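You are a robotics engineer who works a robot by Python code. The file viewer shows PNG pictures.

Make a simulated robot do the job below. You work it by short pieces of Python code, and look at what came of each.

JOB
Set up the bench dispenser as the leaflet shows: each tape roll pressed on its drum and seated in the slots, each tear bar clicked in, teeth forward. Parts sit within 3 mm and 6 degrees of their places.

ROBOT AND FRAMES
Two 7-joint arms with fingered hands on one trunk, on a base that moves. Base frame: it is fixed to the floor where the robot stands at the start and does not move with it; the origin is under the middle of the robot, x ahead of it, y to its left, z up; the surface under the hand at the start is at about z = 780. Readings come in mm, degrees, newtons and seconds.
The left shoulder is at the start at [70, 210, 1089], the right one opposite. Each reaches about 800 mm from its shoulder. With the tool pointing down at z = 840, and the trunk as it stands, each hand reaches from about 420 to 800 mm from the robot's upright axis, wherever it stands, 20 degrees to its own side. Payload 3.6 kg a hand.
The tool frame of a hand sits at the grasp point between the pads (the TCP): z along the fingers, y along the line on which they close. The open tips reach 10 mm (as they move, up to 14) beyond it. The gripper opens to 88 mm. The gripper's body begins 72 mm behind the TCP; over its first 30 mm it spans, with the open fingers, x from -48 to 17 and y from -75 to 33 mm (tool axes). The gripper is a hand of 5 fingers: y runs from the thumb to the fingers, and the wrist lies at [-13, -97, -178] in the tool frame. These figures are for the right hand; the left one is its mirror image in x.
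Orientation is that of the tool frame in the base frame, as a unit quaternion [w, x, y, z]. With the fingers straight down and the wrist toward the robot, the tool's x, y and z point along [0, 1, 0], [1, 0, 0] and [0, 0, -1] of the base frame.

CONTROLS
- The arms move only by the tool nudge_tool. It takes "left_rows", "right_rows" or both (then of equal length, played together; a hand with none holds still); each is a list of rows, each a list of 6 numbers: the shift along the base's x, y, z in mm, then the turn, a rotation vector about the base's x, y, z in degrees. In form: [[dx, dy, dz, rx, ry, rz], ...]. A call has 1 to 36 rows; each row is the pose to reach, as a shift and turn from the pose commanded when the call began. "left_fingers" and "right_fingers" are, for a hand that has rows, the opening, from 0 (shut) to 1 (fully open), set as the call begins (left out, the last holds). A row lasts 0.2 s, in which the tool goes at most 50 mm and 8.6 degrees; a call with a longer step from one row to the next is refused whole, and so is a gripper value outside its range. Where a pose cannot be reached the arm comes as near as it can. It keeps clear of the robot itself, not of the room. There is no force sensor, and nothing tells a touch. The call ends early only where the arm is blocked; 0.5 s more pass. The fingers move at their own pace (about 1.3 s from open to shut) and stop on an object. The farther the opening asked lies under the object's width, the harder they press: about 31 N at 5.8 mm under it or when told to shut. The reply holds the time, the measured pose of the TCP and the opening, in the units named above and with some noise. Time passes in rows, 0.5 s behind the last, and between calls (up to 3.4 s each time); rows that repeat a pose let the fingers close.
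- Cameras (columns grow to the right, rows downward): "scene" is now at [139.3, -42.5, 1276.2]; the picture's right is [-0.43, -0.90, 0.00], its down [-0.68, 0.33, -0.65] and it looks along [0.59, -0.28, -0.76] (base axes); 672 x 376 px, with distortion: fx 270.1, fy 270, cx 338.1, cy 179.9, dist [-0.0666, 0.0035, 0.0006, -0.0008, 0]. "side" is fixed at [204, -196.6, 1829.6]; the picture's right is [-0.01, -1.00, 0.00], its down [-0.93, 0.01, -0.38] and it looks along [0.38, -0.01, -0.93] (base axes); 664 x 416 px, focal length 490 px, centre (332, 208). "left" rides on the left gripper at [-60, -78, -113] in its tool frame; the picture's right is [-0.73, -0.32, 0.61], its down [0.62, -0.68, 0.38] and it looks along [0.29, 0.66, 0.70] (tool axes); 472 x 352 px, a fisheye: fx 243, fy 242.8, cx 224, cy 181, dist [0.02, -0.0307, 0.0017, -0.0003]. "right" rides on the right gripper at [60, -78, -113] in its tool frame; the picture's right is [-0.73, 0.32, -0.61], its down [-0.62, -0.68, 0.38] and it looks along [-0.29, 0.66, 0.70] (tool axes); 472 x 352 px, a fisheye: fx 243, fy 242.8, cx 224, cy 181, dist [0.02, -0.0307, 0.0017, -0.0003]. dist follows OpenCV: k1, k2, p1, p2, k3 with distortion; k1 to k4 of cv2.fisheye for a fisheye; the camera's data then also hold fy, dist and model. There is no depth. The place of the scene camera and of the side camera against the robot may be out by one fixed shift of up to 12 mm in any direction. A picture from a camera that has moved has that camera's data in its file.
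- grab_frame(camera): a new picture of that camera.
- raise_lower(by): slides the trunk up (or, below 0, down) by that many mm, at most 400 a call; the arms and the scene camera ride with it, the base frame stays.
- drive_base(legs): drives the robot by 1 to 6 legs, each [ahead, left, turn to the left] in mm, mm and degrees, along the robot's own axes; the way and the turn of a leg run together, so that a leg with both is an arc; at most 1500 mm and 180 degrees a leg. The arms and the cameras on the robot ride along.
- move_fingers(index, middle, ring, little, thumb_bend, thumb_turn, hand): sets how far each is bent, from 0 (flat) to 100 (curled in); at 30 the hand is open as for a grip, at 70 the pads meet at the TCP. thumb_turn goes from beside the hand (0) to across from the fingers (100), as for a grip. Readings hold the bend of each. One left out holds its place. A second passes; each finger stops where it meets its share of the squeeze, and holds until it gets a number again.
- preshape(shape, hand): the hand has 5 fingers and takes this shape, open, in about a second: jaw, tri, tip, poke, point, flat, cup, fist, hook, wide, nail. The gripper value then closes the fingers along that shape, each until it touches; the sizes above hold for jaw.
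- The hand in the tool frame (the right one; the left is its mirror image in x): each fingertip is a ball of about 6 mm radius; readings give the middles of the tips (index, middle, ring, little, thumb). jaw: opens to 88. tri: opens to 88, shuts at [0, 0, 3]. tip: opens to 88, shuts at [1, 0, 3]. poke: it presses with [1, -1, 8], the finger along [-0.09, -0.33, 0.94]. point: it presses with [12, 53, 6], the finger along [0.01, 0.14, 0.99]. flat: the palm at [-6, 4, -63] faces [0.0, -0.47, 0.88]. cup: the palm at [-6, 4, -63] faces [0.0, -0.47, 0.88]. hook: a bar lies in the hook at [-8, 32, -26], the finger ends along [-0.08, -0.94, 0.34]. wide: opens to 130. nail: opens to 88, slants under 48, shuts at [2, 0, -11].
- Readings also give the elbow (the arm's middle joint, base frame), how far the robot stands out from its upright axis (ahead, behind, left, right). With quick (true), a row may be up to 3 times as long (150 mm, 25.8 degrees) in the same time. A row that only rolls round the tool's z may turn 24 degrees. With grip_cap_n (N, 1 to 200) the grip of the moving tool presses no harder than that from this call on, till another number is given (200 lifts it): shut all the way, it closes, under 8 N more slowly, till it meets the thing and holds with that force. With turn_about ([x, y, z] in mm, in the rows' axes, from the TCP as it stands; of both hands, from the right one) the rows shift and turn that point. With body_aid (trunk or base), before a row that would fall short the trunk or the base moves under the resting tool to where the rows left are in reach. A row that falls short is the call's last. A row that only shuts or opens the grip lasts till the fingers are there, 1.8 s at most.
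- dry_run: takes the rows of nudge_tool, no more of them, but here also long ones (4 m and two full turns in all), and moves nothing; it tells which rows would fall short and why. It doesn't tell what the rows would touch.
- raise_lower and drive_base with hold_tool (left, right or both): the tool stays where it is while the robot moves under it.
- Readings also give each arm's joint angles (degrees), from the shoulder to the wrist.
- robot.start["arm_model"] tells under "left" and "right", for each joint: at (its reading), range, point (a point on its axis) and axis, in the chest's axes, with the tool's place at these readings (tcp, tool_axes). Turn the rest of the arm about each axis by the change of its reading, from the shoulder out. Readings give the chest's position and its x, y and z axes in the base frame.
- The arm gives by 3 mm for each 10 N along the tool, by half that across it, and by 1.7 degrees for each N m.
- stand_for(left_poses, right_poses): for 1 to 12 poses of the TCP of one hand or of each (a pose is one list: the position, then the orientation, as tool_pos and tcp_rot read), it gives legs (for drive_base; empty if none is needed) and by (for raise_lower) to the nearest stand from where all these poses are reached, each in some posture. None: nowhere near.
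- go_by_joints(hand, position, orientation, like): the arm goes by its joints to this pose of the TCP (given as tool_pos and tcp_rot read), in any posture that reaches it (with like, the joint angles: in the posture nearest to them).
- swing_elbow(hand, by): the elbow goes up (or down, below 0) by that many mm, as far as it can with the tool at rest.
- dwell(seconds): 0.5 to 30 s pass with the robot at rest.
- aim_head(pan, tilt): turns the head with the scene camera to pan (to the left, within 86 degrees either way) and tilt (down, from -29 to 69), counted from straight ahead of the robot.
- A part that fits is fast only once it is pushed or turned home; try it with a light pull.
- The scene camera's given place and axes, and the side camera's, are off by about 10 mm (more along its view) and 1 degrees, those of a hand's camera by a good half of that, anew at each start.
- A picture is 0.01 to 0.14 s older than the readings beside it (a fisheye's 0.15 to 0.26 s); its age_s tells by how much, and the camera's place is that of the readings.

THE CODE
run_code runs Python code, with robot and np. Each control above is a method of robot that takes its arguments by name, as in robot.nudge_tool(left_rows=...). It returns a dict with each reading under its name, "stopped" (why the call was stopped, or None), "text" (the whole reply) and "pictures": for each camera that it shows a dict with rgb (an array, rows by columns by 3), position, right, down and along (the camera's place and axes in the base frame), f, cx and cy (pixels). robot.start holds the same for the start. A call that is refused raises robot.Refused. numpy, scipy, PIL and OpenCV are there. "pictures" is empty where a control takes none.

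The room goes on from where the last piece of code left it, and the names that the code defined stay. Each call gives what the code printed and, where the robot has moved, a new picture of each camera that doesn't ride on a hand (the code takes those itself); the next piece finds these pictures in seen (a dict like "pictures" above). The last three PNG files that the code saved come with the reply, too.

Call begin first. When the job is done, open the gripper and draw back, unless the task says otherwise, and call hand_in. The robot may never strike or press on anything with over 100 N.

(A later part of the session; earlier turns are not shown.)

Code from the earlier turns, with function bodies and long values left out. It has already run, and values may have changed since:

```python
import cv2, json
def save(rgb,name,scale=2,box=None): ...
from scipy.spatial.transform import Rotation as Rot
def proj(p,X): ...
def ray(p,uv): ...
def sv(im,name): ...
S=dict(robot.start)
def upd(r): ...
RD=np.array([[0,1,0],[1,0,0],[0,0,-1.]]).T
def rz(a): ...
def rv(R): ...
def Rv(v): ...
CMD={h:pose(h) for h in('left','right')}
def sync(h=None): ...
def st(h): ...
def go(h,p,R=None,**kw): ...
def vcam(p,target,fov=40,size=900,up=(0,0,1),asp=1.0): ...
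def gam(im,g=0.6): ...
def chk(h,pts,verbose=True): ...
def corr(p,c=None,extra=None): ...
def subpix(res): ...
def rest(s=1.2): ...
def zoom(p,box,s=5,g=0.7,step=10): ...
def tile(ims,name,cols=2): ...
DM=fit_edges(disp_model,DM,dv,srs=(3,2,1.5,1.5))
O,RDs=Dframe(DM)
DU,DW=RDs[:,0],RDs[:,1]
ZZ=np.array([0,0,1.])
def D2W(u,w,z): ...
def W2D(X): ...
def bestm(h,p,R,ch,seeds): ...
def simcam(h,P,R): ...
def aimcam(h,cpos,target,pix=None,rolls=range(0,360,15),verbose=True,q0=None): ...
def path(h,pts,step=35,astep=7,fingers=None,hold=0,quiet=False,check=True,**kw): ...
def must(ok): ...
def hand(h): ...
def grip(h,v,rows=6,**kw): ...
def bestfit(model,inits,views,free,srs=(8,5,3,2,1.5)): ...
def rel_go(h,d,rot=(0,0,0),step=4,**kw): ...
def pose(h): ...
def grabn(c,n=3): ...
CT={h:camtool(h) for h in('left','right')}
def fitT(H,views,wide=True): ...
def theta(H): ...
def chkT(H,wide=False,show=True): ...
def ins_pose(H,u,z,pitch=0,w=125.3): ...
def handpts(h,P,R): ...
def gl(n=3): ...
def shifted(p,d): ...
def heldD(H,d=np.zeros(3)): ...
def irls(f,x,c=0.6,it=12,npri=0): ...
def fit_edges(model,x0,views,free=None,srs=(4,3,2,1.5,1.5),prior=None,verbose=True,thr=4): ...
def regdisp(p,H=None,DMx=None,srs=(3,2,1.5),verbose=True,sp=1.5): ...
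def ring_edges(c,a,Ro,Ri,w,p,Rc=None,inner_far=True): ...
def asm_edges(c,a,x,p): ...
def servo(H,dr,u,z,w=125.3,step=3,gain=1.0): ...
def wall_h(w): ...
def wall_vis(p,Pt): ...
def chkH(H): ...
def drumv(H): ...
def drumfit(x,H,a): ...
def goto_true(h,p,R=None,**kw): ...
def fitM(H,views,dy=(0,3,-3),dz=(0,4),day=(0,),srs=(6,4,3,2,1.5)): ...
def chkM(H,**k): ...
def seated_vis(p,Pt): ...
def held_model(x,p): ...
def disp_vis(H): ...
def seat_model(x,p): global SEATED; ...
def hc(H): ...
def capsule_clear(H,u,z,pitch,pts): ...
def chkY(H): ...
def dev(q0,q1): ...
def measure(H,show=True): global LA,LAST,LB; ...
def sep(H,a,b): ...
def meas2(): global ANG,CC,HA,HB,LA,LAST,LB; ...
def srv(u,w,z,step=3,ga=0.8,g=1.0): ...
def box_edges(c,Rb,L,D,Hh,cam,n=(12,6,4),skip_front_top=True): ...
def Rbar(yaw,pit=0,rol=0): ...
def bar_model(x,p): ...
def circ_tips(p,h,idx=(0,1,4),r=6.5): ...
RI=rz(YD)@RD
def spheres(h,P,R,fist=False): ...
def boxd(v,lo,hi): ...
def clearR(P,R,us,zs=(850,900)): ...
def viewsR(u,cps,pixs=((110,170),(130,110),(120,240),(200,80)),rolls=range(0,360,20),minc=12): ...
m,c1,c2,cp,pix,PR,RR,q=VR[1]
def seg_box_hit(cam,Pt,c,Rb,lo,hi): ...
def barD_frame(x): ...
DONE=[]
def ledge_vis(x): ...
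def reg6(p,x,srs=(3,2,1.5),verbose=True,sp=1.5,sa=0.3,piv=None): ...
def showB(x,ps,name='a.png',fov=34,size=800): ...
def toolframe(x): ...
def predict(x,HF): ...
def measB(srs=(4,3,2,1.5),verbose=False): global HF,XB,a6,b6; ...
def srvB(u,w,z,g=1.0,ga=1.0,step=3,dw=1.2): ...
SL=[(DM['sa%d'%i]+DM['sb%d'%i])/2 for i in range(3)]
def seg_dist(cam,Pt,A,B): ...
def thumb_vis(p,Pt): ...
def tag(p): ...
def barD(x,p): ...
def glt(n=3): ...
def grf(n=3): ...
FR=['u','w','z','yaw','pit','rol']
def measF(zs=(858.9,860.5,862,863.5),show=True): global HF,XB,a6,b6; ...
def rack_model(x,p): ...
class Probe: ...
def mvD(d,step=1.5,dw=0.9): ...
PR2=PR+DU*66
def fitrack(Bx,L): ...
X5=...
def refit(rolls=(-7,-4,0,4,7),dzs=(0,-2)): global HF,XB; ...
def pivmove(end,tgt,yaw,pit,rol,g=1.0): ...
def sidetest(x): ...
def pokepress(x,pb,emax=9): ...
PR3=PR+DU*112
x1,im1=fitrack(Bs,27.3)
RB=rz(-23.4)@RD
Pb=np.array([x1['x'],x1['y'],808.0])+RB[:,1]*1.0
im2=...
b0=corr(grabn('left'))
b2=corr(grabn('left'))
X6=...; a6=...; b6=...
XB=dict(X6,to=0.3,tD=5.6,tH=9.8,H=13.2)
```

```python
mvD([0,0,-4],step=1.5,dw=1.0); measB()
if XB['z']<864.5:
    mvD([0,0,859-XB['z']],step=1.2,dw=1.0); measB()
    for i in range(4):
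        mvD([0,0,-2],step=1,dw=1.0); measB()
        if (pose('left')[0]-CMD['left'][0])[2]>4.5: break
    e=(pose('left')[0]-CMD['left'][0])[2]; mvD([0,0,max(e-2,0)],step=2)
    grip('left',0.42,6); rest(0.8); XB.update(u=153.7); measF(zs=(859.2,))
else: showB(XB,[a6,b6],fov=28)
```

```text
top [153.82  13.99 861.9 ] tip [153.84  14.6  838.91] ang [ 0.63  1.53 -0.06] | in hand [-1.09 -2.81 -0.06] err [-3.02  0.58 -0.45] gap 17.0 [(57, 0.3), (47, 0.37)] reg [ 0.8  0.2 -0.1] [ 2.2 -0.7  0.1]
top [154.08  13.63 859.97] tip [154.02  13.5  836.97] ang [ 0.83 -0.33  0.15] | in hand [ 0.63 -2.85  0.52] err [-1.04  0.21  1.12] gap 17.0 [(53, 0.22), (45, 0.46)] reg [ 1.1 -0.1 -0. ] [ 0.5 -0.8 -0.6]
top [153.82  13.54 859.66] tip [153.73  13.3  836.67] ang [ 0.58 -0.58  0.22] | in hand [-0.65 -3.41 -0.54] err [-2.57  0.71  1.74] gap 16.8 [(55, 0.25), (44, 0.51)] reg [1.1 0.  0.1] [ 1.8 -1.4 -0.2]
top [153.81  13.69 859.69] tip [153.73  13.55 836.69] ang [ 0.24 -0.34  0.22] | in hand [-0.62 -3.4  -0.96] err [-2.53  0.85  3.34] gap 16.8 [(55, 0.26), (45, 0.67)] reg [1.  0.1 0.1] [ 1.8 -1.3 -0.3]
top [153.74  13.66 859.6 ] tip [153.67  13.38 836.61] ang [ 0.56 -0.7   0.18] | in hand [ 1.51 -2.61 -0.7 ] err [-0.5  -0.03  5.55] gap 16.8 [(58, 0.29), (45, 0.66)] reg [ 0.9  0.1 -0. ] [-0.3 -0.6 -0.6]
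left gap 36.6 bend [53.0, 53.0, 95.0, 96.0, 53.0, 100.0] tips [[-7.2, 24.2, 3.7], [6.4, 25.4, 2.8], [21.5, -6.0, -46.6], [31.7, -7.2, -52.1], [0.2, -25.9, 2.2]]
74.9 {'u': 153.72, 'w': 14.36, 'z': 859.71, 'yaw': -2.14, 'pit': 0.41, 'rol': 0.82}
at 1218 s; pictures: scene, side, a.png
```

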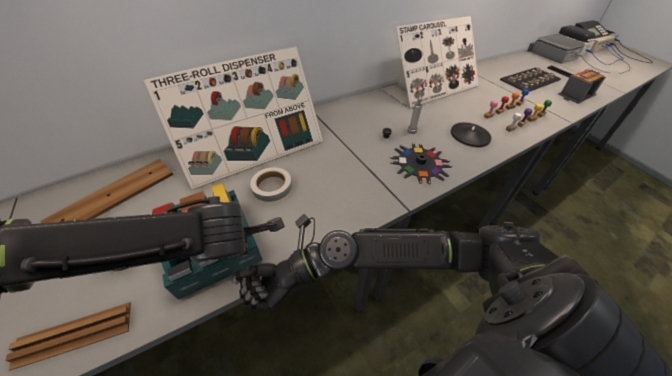

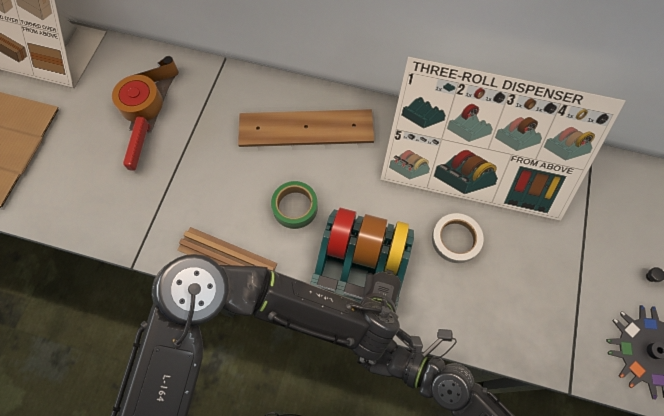

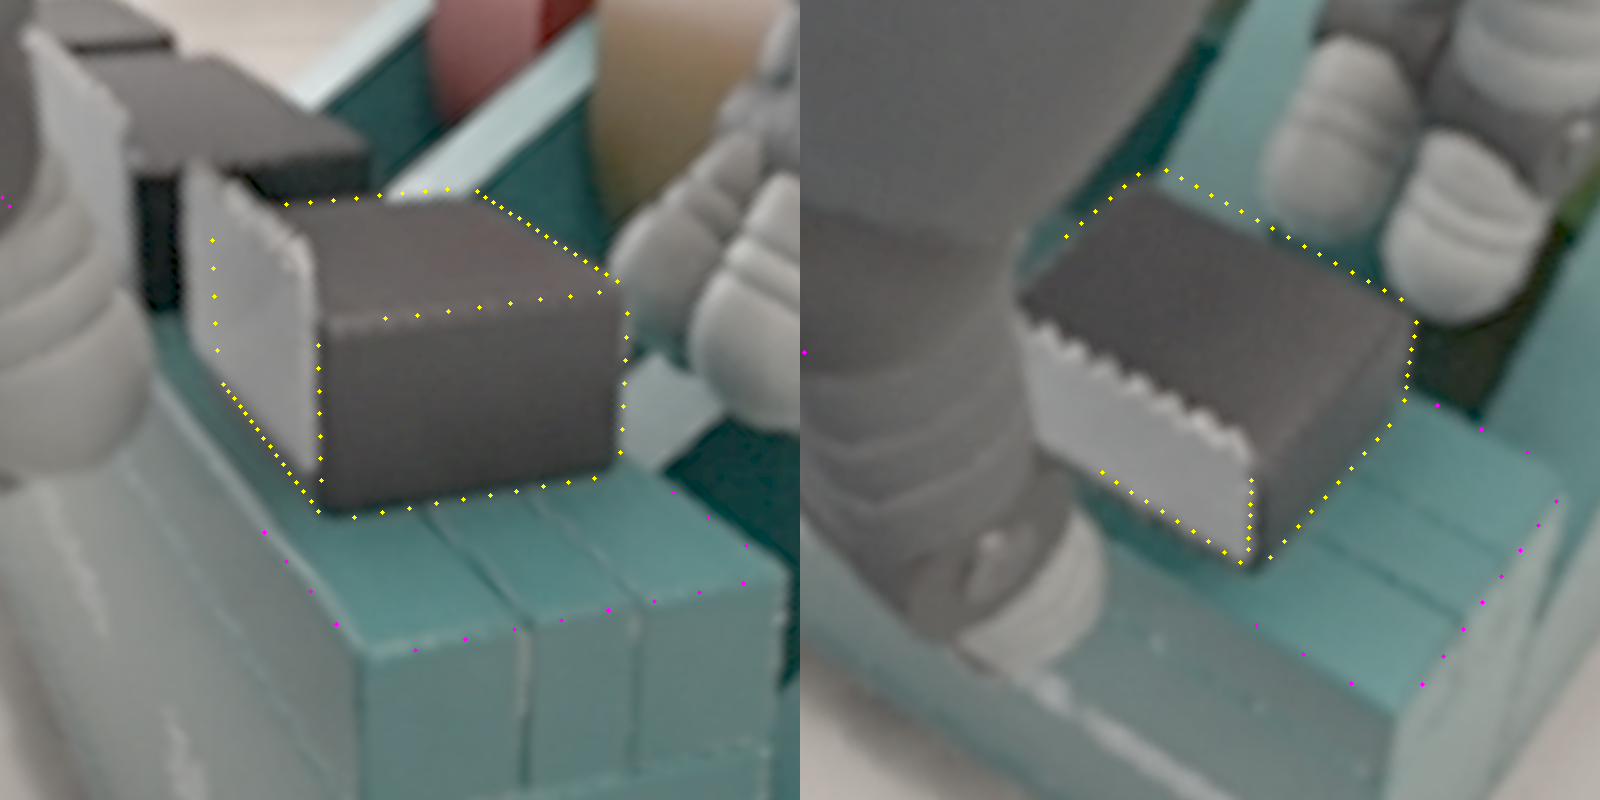

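```python
XB.update(w=13.7,yaw=0.4)
class Probe2(Probe):
    def __call__(s,lab=''):
        p=grf(2)
        if s.ref is None: s.p6,_=reg6(p,s.x,verbose=False)
        q=dict(s.p6); q['rgb']=p['rgb']; vc=vcam(q,s.tg,fov=36,size=560)
        g=cv2.cvtColor(gam(vc['rgb'],0.5),cv2.COLOR_RGB2GRAY).astype(np.float32)
        if s.ref is None:
            s.ref=g; x=s.x; c,Rb=barD_frame(x); bx=lambda Q:(lambda uv:tuple(np.r_[uv.min(0),uv.max(0)].round().astype(int)))(proj(vc,np.array(Q)))
            s.box=bx([c+Rb@np.array([x['L']/2,a_,b_]) for a_ in(-12,8) for b_ in(3,-11)])
            u0=x['u']+x['L']/2; s.box2=bx([D2W(u0+a_,b_,z_) for a_,b_,z_ in((8,-2,845),(22,-2,842),(8,20,845),(22,20,845))])
            s.k=np.linalg.norm(s.tg-s.p6['position'])/vc['f']; s.im=gam(vc['rgb'],0.5).copy()
            for b_ in (s.box,s.box2): cv2.rectangle(s.im,(int(b_[0]),int(b_[1])),(int(b_[2]),int(b_[3])),(255,255,0))
        o=[]
        for x0,y0,x1,y1 in (s.box,s.box2):
            sr=32; m=subpix(cv2.matchTemplate(g[y0-sr:y1+sr,x0-sr:x1+sr],s.ref[y0:y1,x0:x1],cv2.TM_CCOEFF_NORMED))
            o.append(np.array([m[0]-sr,-(m[1]-sr)])*s.k if m is not None else np.array([np.nan]*2))
        d=o[0]-o[1]*0.88; P=pose('left')[0]; e=(P-CMD['left'][0])@RDs
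        print(lab,'bar back/up',np.round(d,2),'(ledge',np.round(o[1],2),') hand',np.round(W2D(P),2),'err',np.round(e,2)); return d,e
pb=Probe2(XB); pb('start'); sv(pb.im,'a.png')
pokepress(XB,pb,9)
def sidetest(x,pb,n=4):
    must(goto_true('left',D2W(x['u'],x['w']+0.5,x['z']+12),RI,step=6,quiet=True)); rest(0.6)
    must(goto_true('left',D2W(x['u'],x['w']+0.5,x['z']-0.5),RI,step=3,quiet=True)); rest(0.8); pb('open')
    mvD([0,-7,0],step=3); pb('near')
    for i in range(n): mvD([0,-2,0],step=1); pb('push to front'); print('    ',S['left_fingertips'][:2])
    mvD([0,7+2*n+5,0],step=4); pb('near')
    for i in range(n): mvD([0,2,0],step=1); pb('push to back'); print('    ',S['left_fingertips'][4])
    mvD([0,-5-2*n,0],step=3); pb('mid')
sidetest(XB,pb)
```

```text
start bar back/up [-0.  0.] (ledge [-0.  0.] ) hand [154.31  15.44 857.63] err [-1.53 -0.82  0.7 ]
hover bar back/up [ 0.04 -0.02] (ledge [-0.56  0.07] ) hand [152.01  15.88 870.25] err [-2.08 -0.52 -1.87]
press bar back/up [ 0.02 -0.12] (ledge [-0.29 -0.  ] ) hand [152.84  15.58 868.92] err [-1.25 -0.82 -0.2 ]
    tip [154.24  16.5  865.82]
press bar back/up [ 0.06 -0.13] (ledge [-0.28  0.1 ] ) hand [152.94  15.92 868.32] err [-1.15 -0.48  2.2 ]
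    tip [154.45  15.24 865.82]
press bar back/up [ 0.1  -0.14] (ledge [ 0.18 -0.2 ] ) hand [152.27  16.63 869.1 ] err [-1.82  0.23  5.98]
    tip [154.08  16.46 866.7 ]
press bar back/up [ 0.13 -0.08] (ledge [ 0.59 -0.55] ) hand [151.62  17.54 869.12] err [-2.47  1.14  9.  ]
    tip [153.64  17.37 866.74]
left gap 35.4 bend [53.0, 54.0, 95.0, 96.0, 54.0, 100.0] tips [[-6.9, 23.8, 3.6], [6.9, 24.6, 3.1], [20.8, -5.8, -46.0], [30.2, -6.2, -51.3], [-0.2, -24.8, 2.7]]
off bar back/up [-0.01  0.01] (ledge [-0.57  0.33] ) hand [152.52  15.47 902.5 ] err [-1.57 -0.93  1.38]
open bar back/up [-0.02  0.  ] (ledge [-0.52  0.29] ) hand [153.18  14.47 858.79] err [-0.67  0.32 -0.36]
near bar back/up [-0.02 -0.03] (ledge [-0.61  0.37] ) hand [152.78   6.09 860.48] err [-1.07 -1.07  1.34]
push to front bar back/up [-0.13  0.06] (ledge [-0.64  0.28] ) hand [153.     6.36 859.  ] err [-0.85  1.21 -0.14]
     [[-6.3, 25.1, 2.9], [6.1, 25.6, 3.9]]
push to front bar back/up [-0.21  0.06] (ledge [-1.15  0.55] ) hand [152.07   3.62 858.85] err [-1.77  0.46 -0.29]
     [[-7.8, 25.3, 3.9], [7.3, 26.3, 3.4]]
push to front bar back/up [-0.22  0.01] (ledge [-1.47  0.59] ) hand [151.78   3.65 858.98] err [-2.07  2.5  -0.16]
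     [[-7.5, 24.9, 4.1], [7.2, 24.6, 4.0]]
push to front bar back/up [-0.35  0.02] (ledge [-2.09  0.82] ) hand [152.53   3.15 859.4 ] err [-1.32  3.99  0.25]
     [[-8.3, 25.4, 3.2], [7.0, 25.3, 3.6]]
near bar back/up [0.   0.09] (ledge [-0.82  0.24] ) hand [151.42  19.13 859.78] err [-2.43 -0.02  0.64]
push to back bar back/up [0.06 0.05] (ledge [-0.81  0.27] ) hand [151.87  21.64 859.66] err [-1.98  0.48  0.52]
     [-0.2, -24.8, 2.7]
push to back bar back/up [0.08 0.06] (ledge [-0.81  0.26] ) hand [150.59  22.2  859.52] err [-3.26 -0.95  0.37]
     [-0.2, -24.8, 2.7]
push to back bar back/up [-0.    0.05] (ledge [-0.59  0.18] ) hand [152.24  24.03 860.03] err [-1.61 -1.13  0.89]
     [0.4, -25.5, 2.7]
push to back bar back/up [0.01 0.02] (ledge [-0.23  0.05] ) hand [152.57  24.21 859.26] err [-1.28 -2.95  0.11]
     [0.0, -25.8, 3.4]
mid bar back/up [ 0.03 -0.05] (ledge [-0.79  0.33] ) hand [152.93  13.71 859.84] err [-0.92 -0.44  0.69]
at 1268 s; pictures: scene, side, a.png
```

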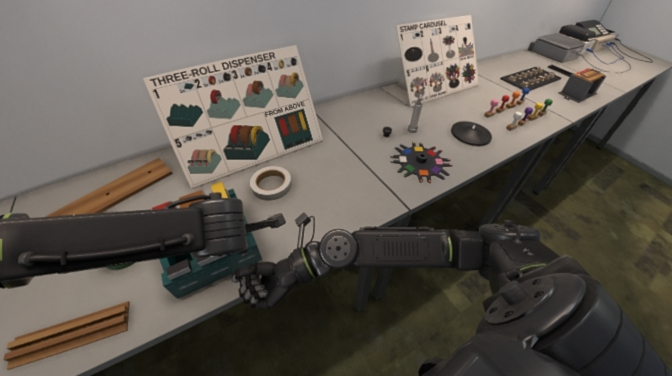

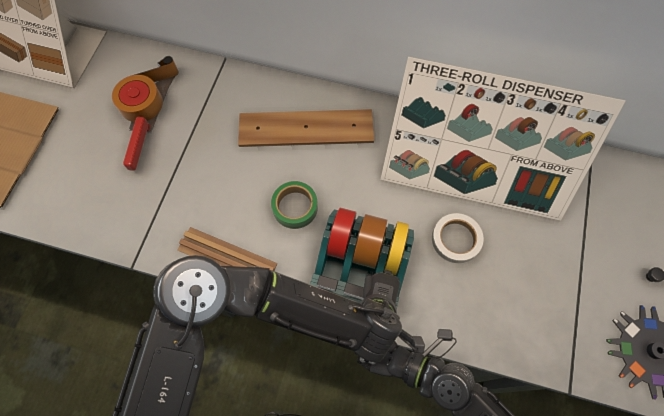

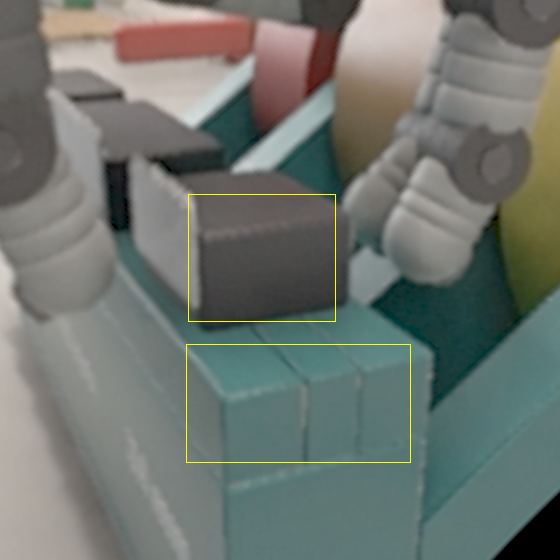

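```python
XS=dict(XB); DONE.append(dict(XS,H=13.6))
mvD([0,0,45],step=10); must(go('left',D2W(97.5,14,903),RI,step=15,quiet=True))
P_=PR2+ZZ*12-DW*12+DU*4; print(clearR(P_,RR,[97.1]))
must(go('right',P_,RR,step=10,quiet=True)); rest(1.5)
XL=dict(DONE[1]); XB=XL
pb=Probe2(XL); pb('start'); sv(pb.im,'a.png')
sidetest(XL,pb,n=3)
```

```text
(np.float64(36.64721512331403), np.float64(27.50654256185433))
start bar back/up [-0.  0.] (ledge [-0. -0.] ) hand [ 95.49  13.72 904.76] err [-2.01 -0.28  1.76]
open bar back/up [ 0.03 -0.03] (ledge [-0.01 -0.02] ) hand [ 98.07  13.93 860.35] err [-2.21 -0.08  0.43]
near bar back/up [ 0.02 -0.  ] (ledge [-0.01  0.01] ) hand [ 97.31   7.22 860.18] err [-2.97  0.21  0.26]
push to front bar back/up [-0.05  0.07] (ledge [-0.14  0.05] ) hand [ 97.78   6.2  860.12] err [-2.51  1.19  0.21]
     [[-8.1, 24.7, 2.7], [6.2, 24.9, 3.2]]
push to front bar back/up [-0.05  0.14] (ledge [-0.3   0.02] ) hand [ 98.55   4.86 860.28] err [-1.74  1.84  0.36]
     [[-8.5, 25.3, 3.9], [6.7, 25.3, 2.5]]
push to front bar back/up [-0.06  0.07] (ledge [-0.84  0.31] ) hand [ 98.45   3.89 859.84] err [-1.84  2.88 -0.08]
     [[-7.8, 25.4, 2.7], [6.8, 25.8, 3.1]]
near bar back/up [ 0.02 -0.03] (ledge [-0.1   0.01] ) hand [ 98.16  18.47 859.8 ] err [-2.13 -0.54 -0.12]
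push to back bar back/up [0.05 0.04] (ledge [-0.05 -0.04] ) hand [ 98.6   20.97 860.61] err [-1.69 -0.04  0.69]
     [-0.6, -24.3, 2.9]
push to back bar back/up [ 0.05 -0.01] (ledge [-0.01 -0.07] ) hand [ 99.73  22.87 861.23] err [-0.55 -0.14  1.31]
     [0.1, -25.4, 3.1]
push to back bar back/up [0.05 0.07] (ledge [ 0.22 -0.19] ) hand [ 98.39  24.69 859.69] err [-1.9  -0.32 -0.23]
     [0.1, -25.9, 2.3]
mid bar back/up [0.04 0.  ] (ledge [-0.03 -0.04] ) hand [ 97.47  15.22 859.81] err [-2.82  1.21 -0.11]
at 1296 s; pictures: scene, side, a.png
```

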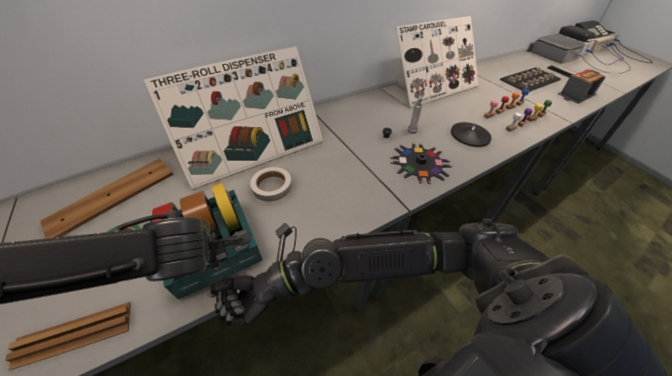

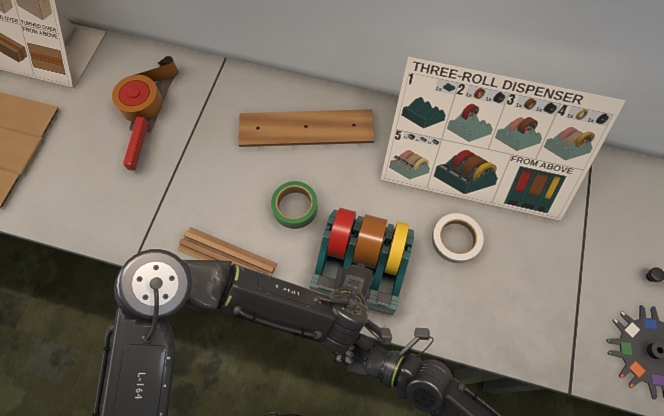

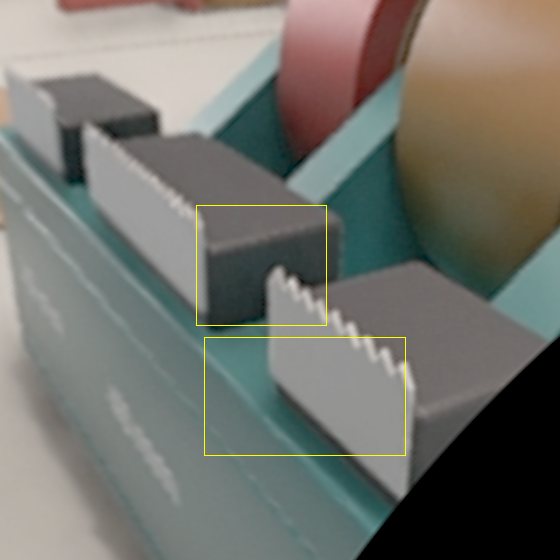

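```python
mvD([0,0,50],step=10)
must(go('right',CMD['right'][0]+DU*120-DW*60+ZZ*40,RR,step=20,quiet=True))
must(path('left',[(D2W(60,0,1010),RI)],step=25,quiet=True,fingers=1.0)); rest(1.5)
t1=corr(grabn('left'))
o=aimcam('left',D2W(-110,110,935),D2W(7,125,855),pix=(340,130),verbose=False)
good=[]
for m,P,R,q in o:
    hp={k:W2D(v) for k,v in handpts('left',P,R).items()}
    c=min(min(boxd(v,(0,0,780),(183,187,908)),v[2]-820) for v in hp.values())
    if c>20 and m>10: good.append((m,c,P,R,q)); print(round(m),round(c),np.round(q),np.round(W2D(P)))
save(t1['rgb'],'a.png',3)
```

```text
32 24 [  89.   31. -107.   65.  -10.   49.   21.] [ 22. 159. 934.]
32 23 [  92.   27. -115.   58.    0.   49.   30.] [ 13. 177. 925.]
21 21 [  88.   15. -126.   31.    7.   57.   72.] [-21. 204. 880.]
15 21 [ 75.  12. -71.  18. 128. -66. -84.] [-33. 203. 862.]
at 1303 s; pictures: scene, side, a.png
```

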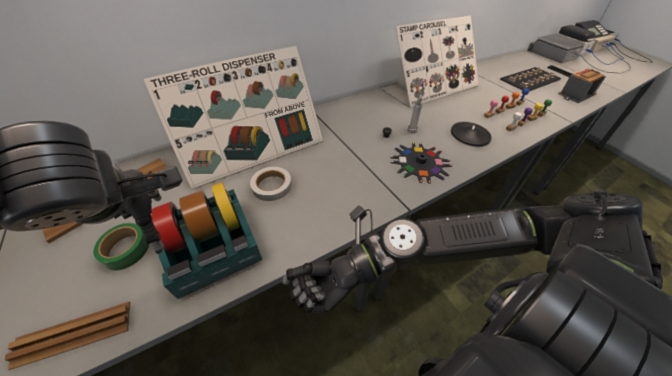

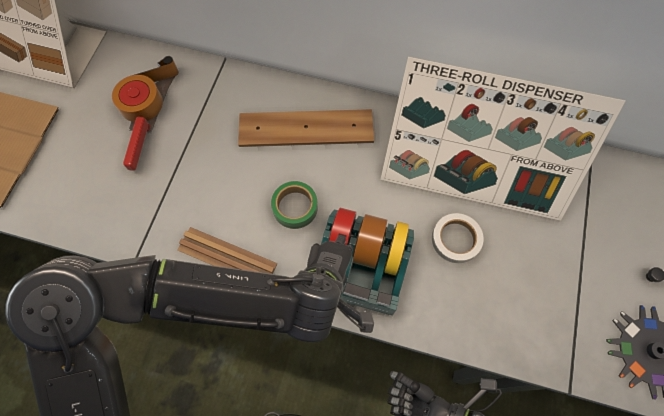

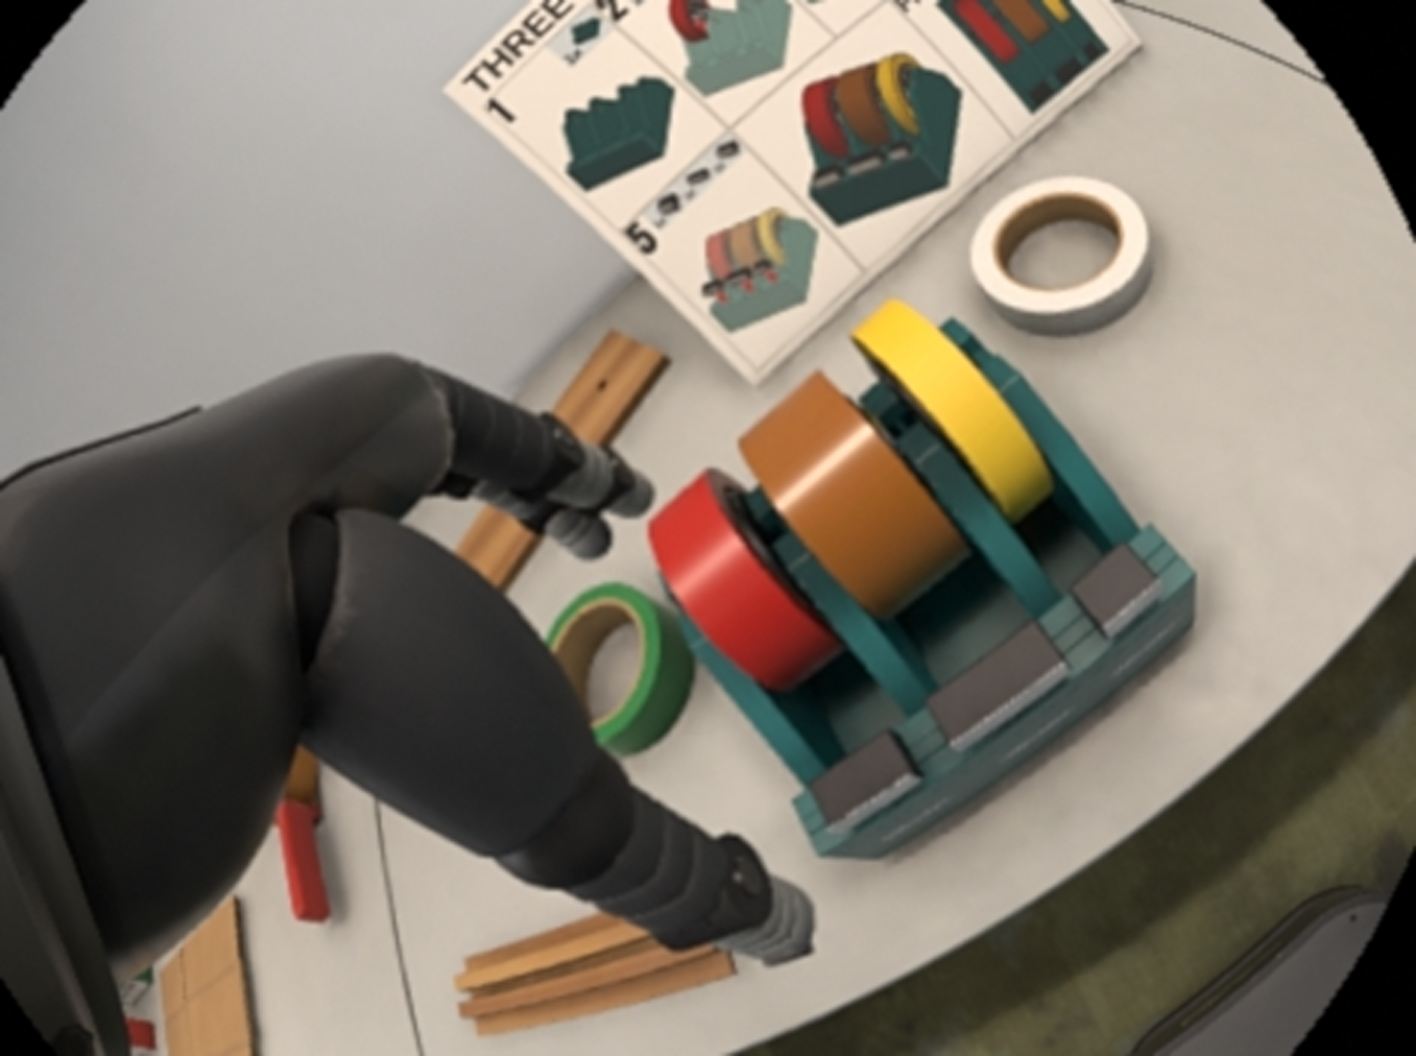

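```python
must(go('left',[480,60,1010],rz(-25)@RD,step=25,quiet=True))
out=[]; t,Rc=CT['right']; tgt=D2W(178,125,858)
for cp in ((300,110,915),(320,100,900),(300,125,940)):
    cpos=D2W(*cp)
    for pix in ((110,170),(130,110),(120,240)):
        d=ray(simcam('right',np.zeros(3),np.eye(3)),pix)[0]; a_=tgt-cpos; a_/=np.linalg.norm(a_); R0=Rot.align_vectors([a_],[d])[0].as_matrix()
        for r in range(0,360,20):
            R=Rv(a_*r)@R0; P=cpos-R@t; c1,_=clearR(P,R,[-400])
            if c1<20: continue
            m,q=bestm('right',P,R,None,[S['right_joint angles']])
            if m>10: out.append((m,c1,cp,pix,P,R,q,np.linalg.norm(rv(R@RR.T))))
out.sort(key=lambda o:o[-1])
for i,o in enumerate(out[:10]): print(i,np.round(o[:2]),o[2],o[3],np.round(o[6]),np.round(W2D(o[4])),round(o[7]))
```

```text
0 [29. 21.] (300, 125, 940) (110, 170) [ 72.  51. -93.  86. 129. -52.  96.] [198.  52. 846.] 34
at 1307 s; pictures: scene, side
```

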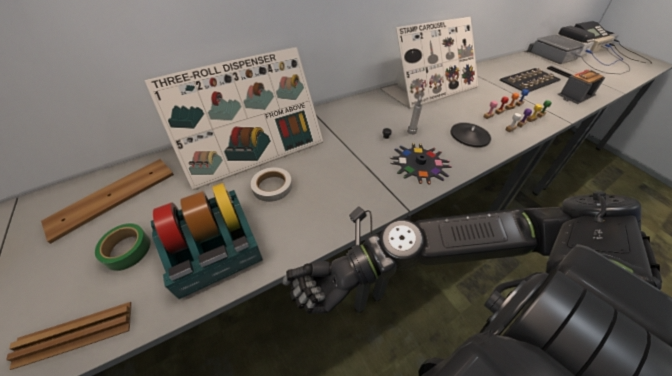

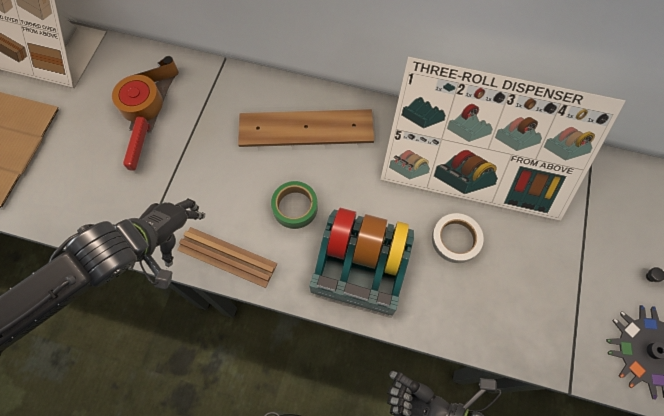

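```python
m,c1,cp,pix,Pv,Rv_,q,_=out[0]; Pv=Pv+DU*35+ZZ*30
P0=CMD['right'][0]
pts=[(np.array([P0[0],P0[1],950]),RR),(Pv+ZZ*70+DU*20,Rv_),(Pv,Rv_)]
if chk('right',pts):
    must(path('right',pts,step=20,quiet=True)); rest(1.5); st('right'); a=grf(4)
    vc=vcam(a,D2W(170,125,862),fov=40,size=900); sv(gam(vc['rgb'],0.45),'a.png'); print(W2D(a['position']))
```

```text
every row is in reach
right pos [ 414.03 -390.1   877.21] err [1.2  0.7  1.23] rerr [0.09 0.31 0.02] gap 80.8 J [ 53.  53. -60.  88. 113. -68. 104.] t 1312.7
[333.97 126.52 970.82]
at 1313 s; pictures: scene, side, a.png
```

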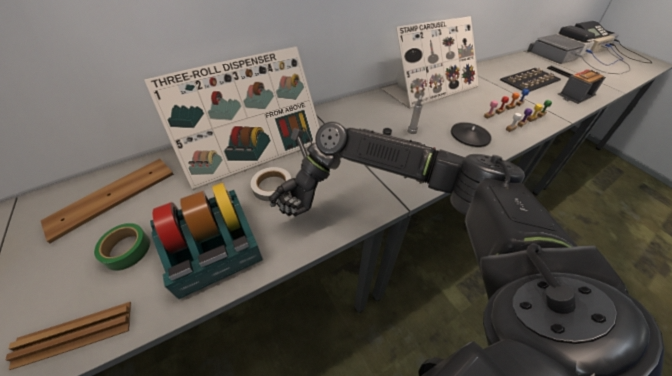

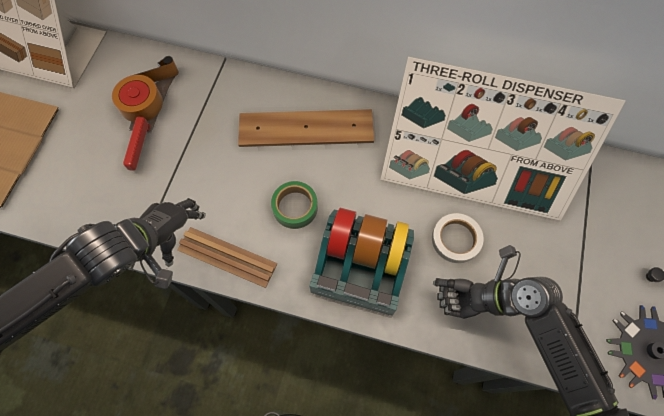

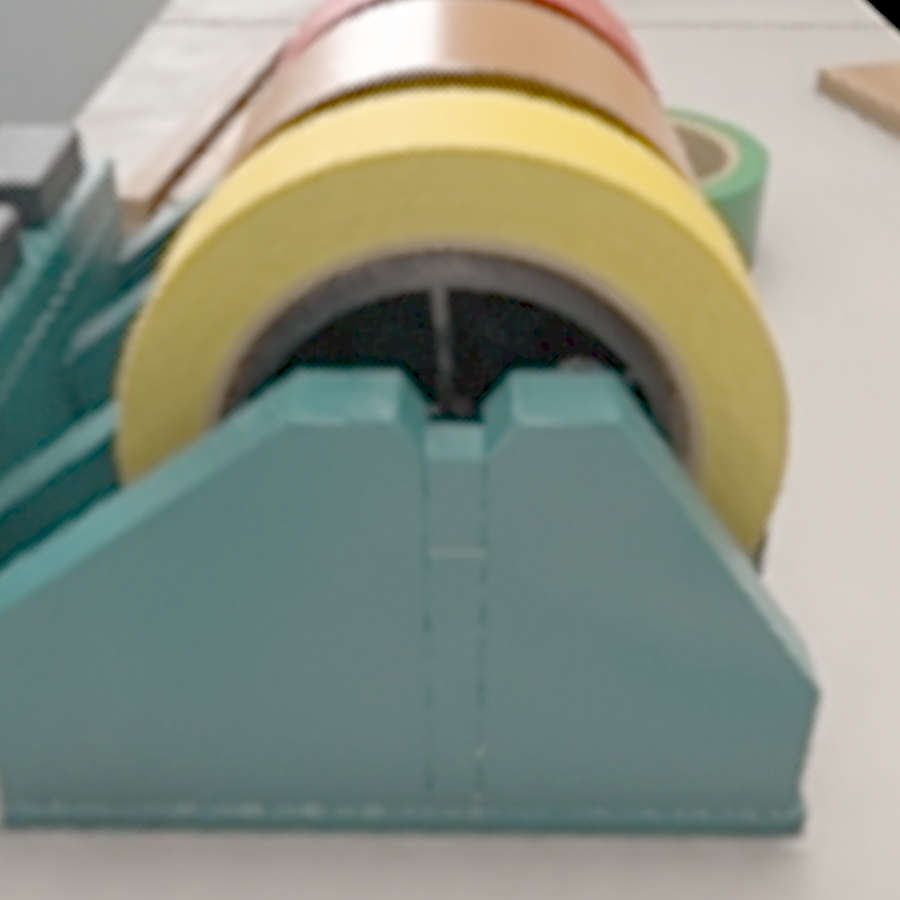

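```python
a6,_=reg6(a,None,piv=D2W(170,125,860)); vc6=vcam(a6,D2W(170,125,862),fov=40,size=900)
def onU(p,uv,u):
    d=ray(p,uv)[0]; t=(u-W2D(p['position'])[0])/(d@DU); return W2D(p['position']+d*t)
for nm,uv in (('wall top',(350,422)),('floor seam',(457,553)),('slot front',(428,500)),('slot back',(486,500))): print(nm,onU(vc,uv,182.5))
t1r,_=reg6(t1,None,piv=D2W(90,125,860))
for nm,u,Ro,w in (('red',35.3,52.2,36),('brown',97.3,53.3,47.5),('yellow',153.4,55.3,23.6)):
    print(nm,end=' '); fit_edges(seat_model,dict(u=u,v=125.3,z=853,tilt=0,yaw=0,Ro=Ro,Ri=38.2,w=w,drum=True,Rf=42.1,Rd=33.9),[t1r,a6],free=['u','v','z','tilt','yaw'],srs=(3,2,1.5))
must(rel_go('right',ZZ*110+DU*40-DW*60,step=20,quiet=True))
upd(robot.preshape(shape='jaw',hand='right')); upd(robot.preshape(shape='jaw',hand='left'))
grip('right',1.0,6); grip('left',1.0,6,grip_cap_n=200)
must(go('left',[400,150,1030],rz(-25)@RD,step=25,quiet=True))
r=upd(robot.drive_base(legs=[[-150,0,0]])); print(r['stopped']); rest(2); sync()
s0=robot.start['pictures']['side']['rgb']; s1=grabn('side')['rgb']
sv(np.vstack([cv2.resize(s0,None,fx=2,fy=2,interpolation=cv2.INTER_CUBIC),cv2.resize(s1,None,fx=2,fy=2,interpolation=cv2.INTER_CUBIC)]),'a.png')
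```

```text
reg right [ 1.47 -0.3  -1.44] [0.13 0.21 0.04] n 98 med 0.23
wall top [182.5  110.62 875.08]
floor seam [182.5  126.21 851.06]
slot front [182.5  121.79 861.21]
slot back [182.5  130.55 861.27]
  reg left [-0.21 -0.89  1.66] [ 0.06  0.02 -0.06] n 189 med 0.2
red {'u': 35.18, 'v': 125.57, 'z': 853.58, 'tilt': -0.27, 'yaw': 0.52} n [102, 41] med 0.21 sd [0.1  0.1  0.08 0.14 0.1 ]
brown {'u': 96.18, 'v': 124.72, 'z': 853.38, 'tilt': -0.9, 'yaw': 0.29} n [79, 44] med 0.229 sd [0.11 0.08 0.06 0.12 0.13]
yellow {'u': 153.21, 'v': 124.39, 'z': 853.76, 'tilt': 0.51, 'yaw': -0.44} n [96, 99] med 0.258 sd [0.09 0.04 0.04 0.12 0.08]
right gap 82.8 bend [30.0, 30.0, 30.0, 30.0, 34.0, 97.0] tips [[4.6, 50.4, 2.5], [-10.2, 50.1, 3.6], [-23.7, 49.5, 0.9], [-36.0, 47.8, -16.9], [-0.1, -51.0, 1.2]]
left gap 82.5 bend [30.0, 30.0, 30.0, 32.0, 34.0, 97.0] tips [[-5.1, 50.1, 1.8], [8.8, 49.9, 3.1], [23.3, 51.0, 0.2], [36.0, 48.0, -17.4], [0.1, -49.5, 1.2]]
None
at 1325 s; pictures: scene, side, a.png
```

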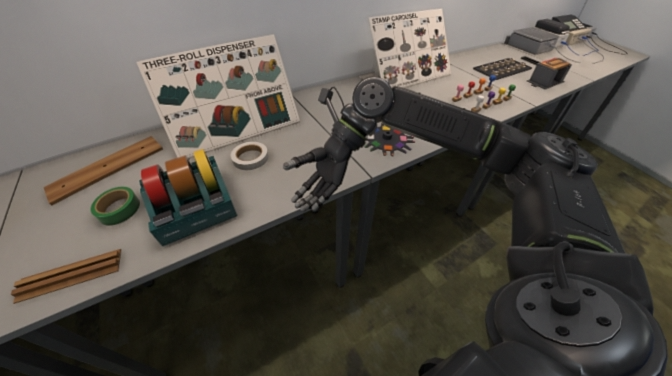

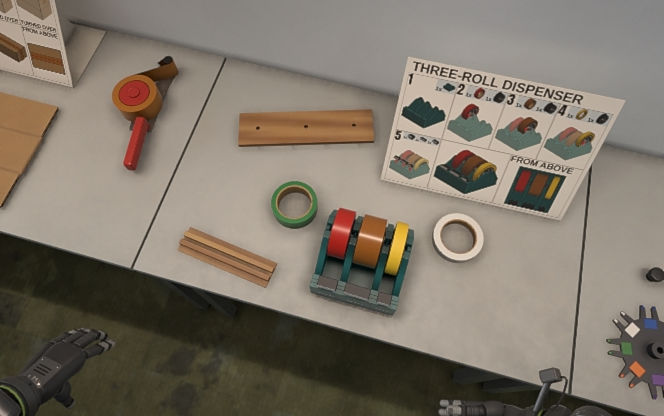

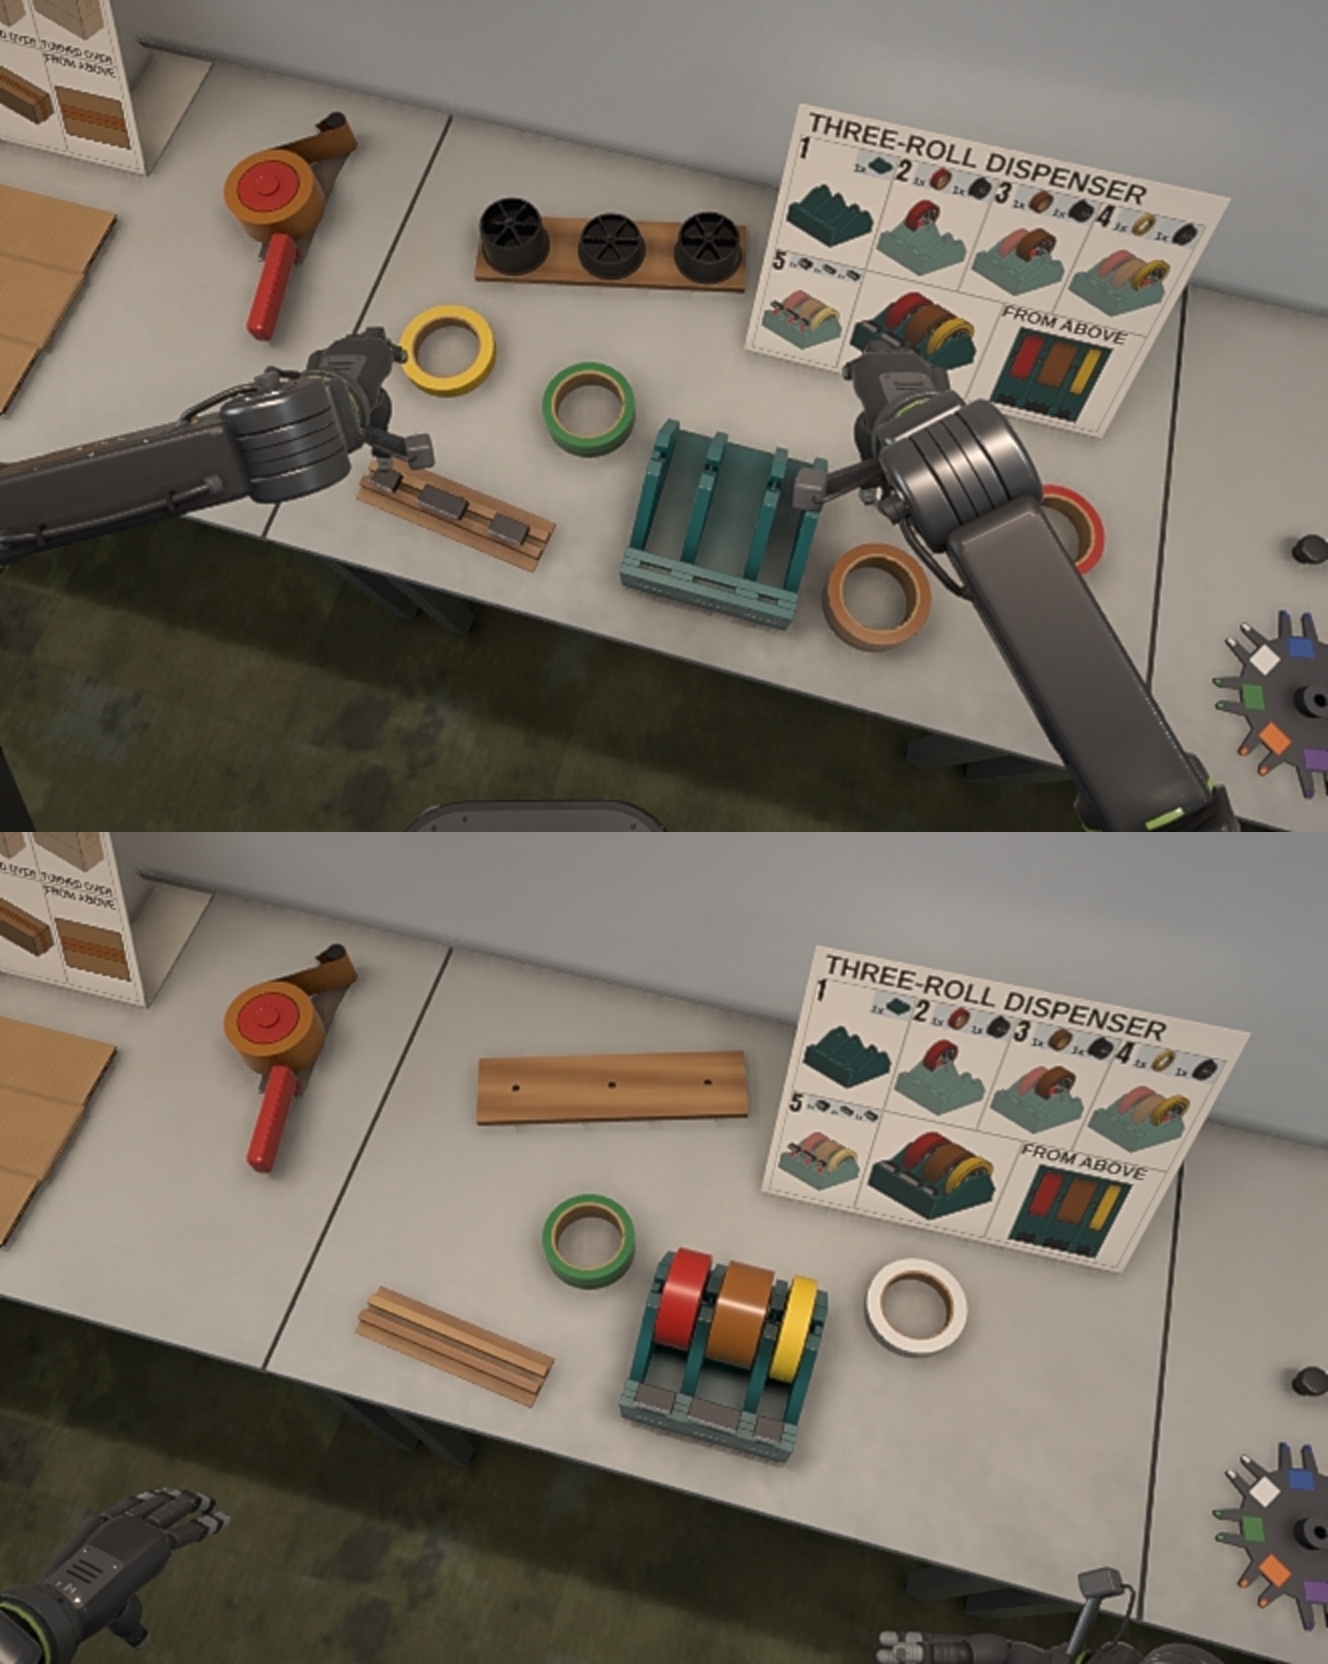

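Request:
hand_in()

```text
Handed in.
```

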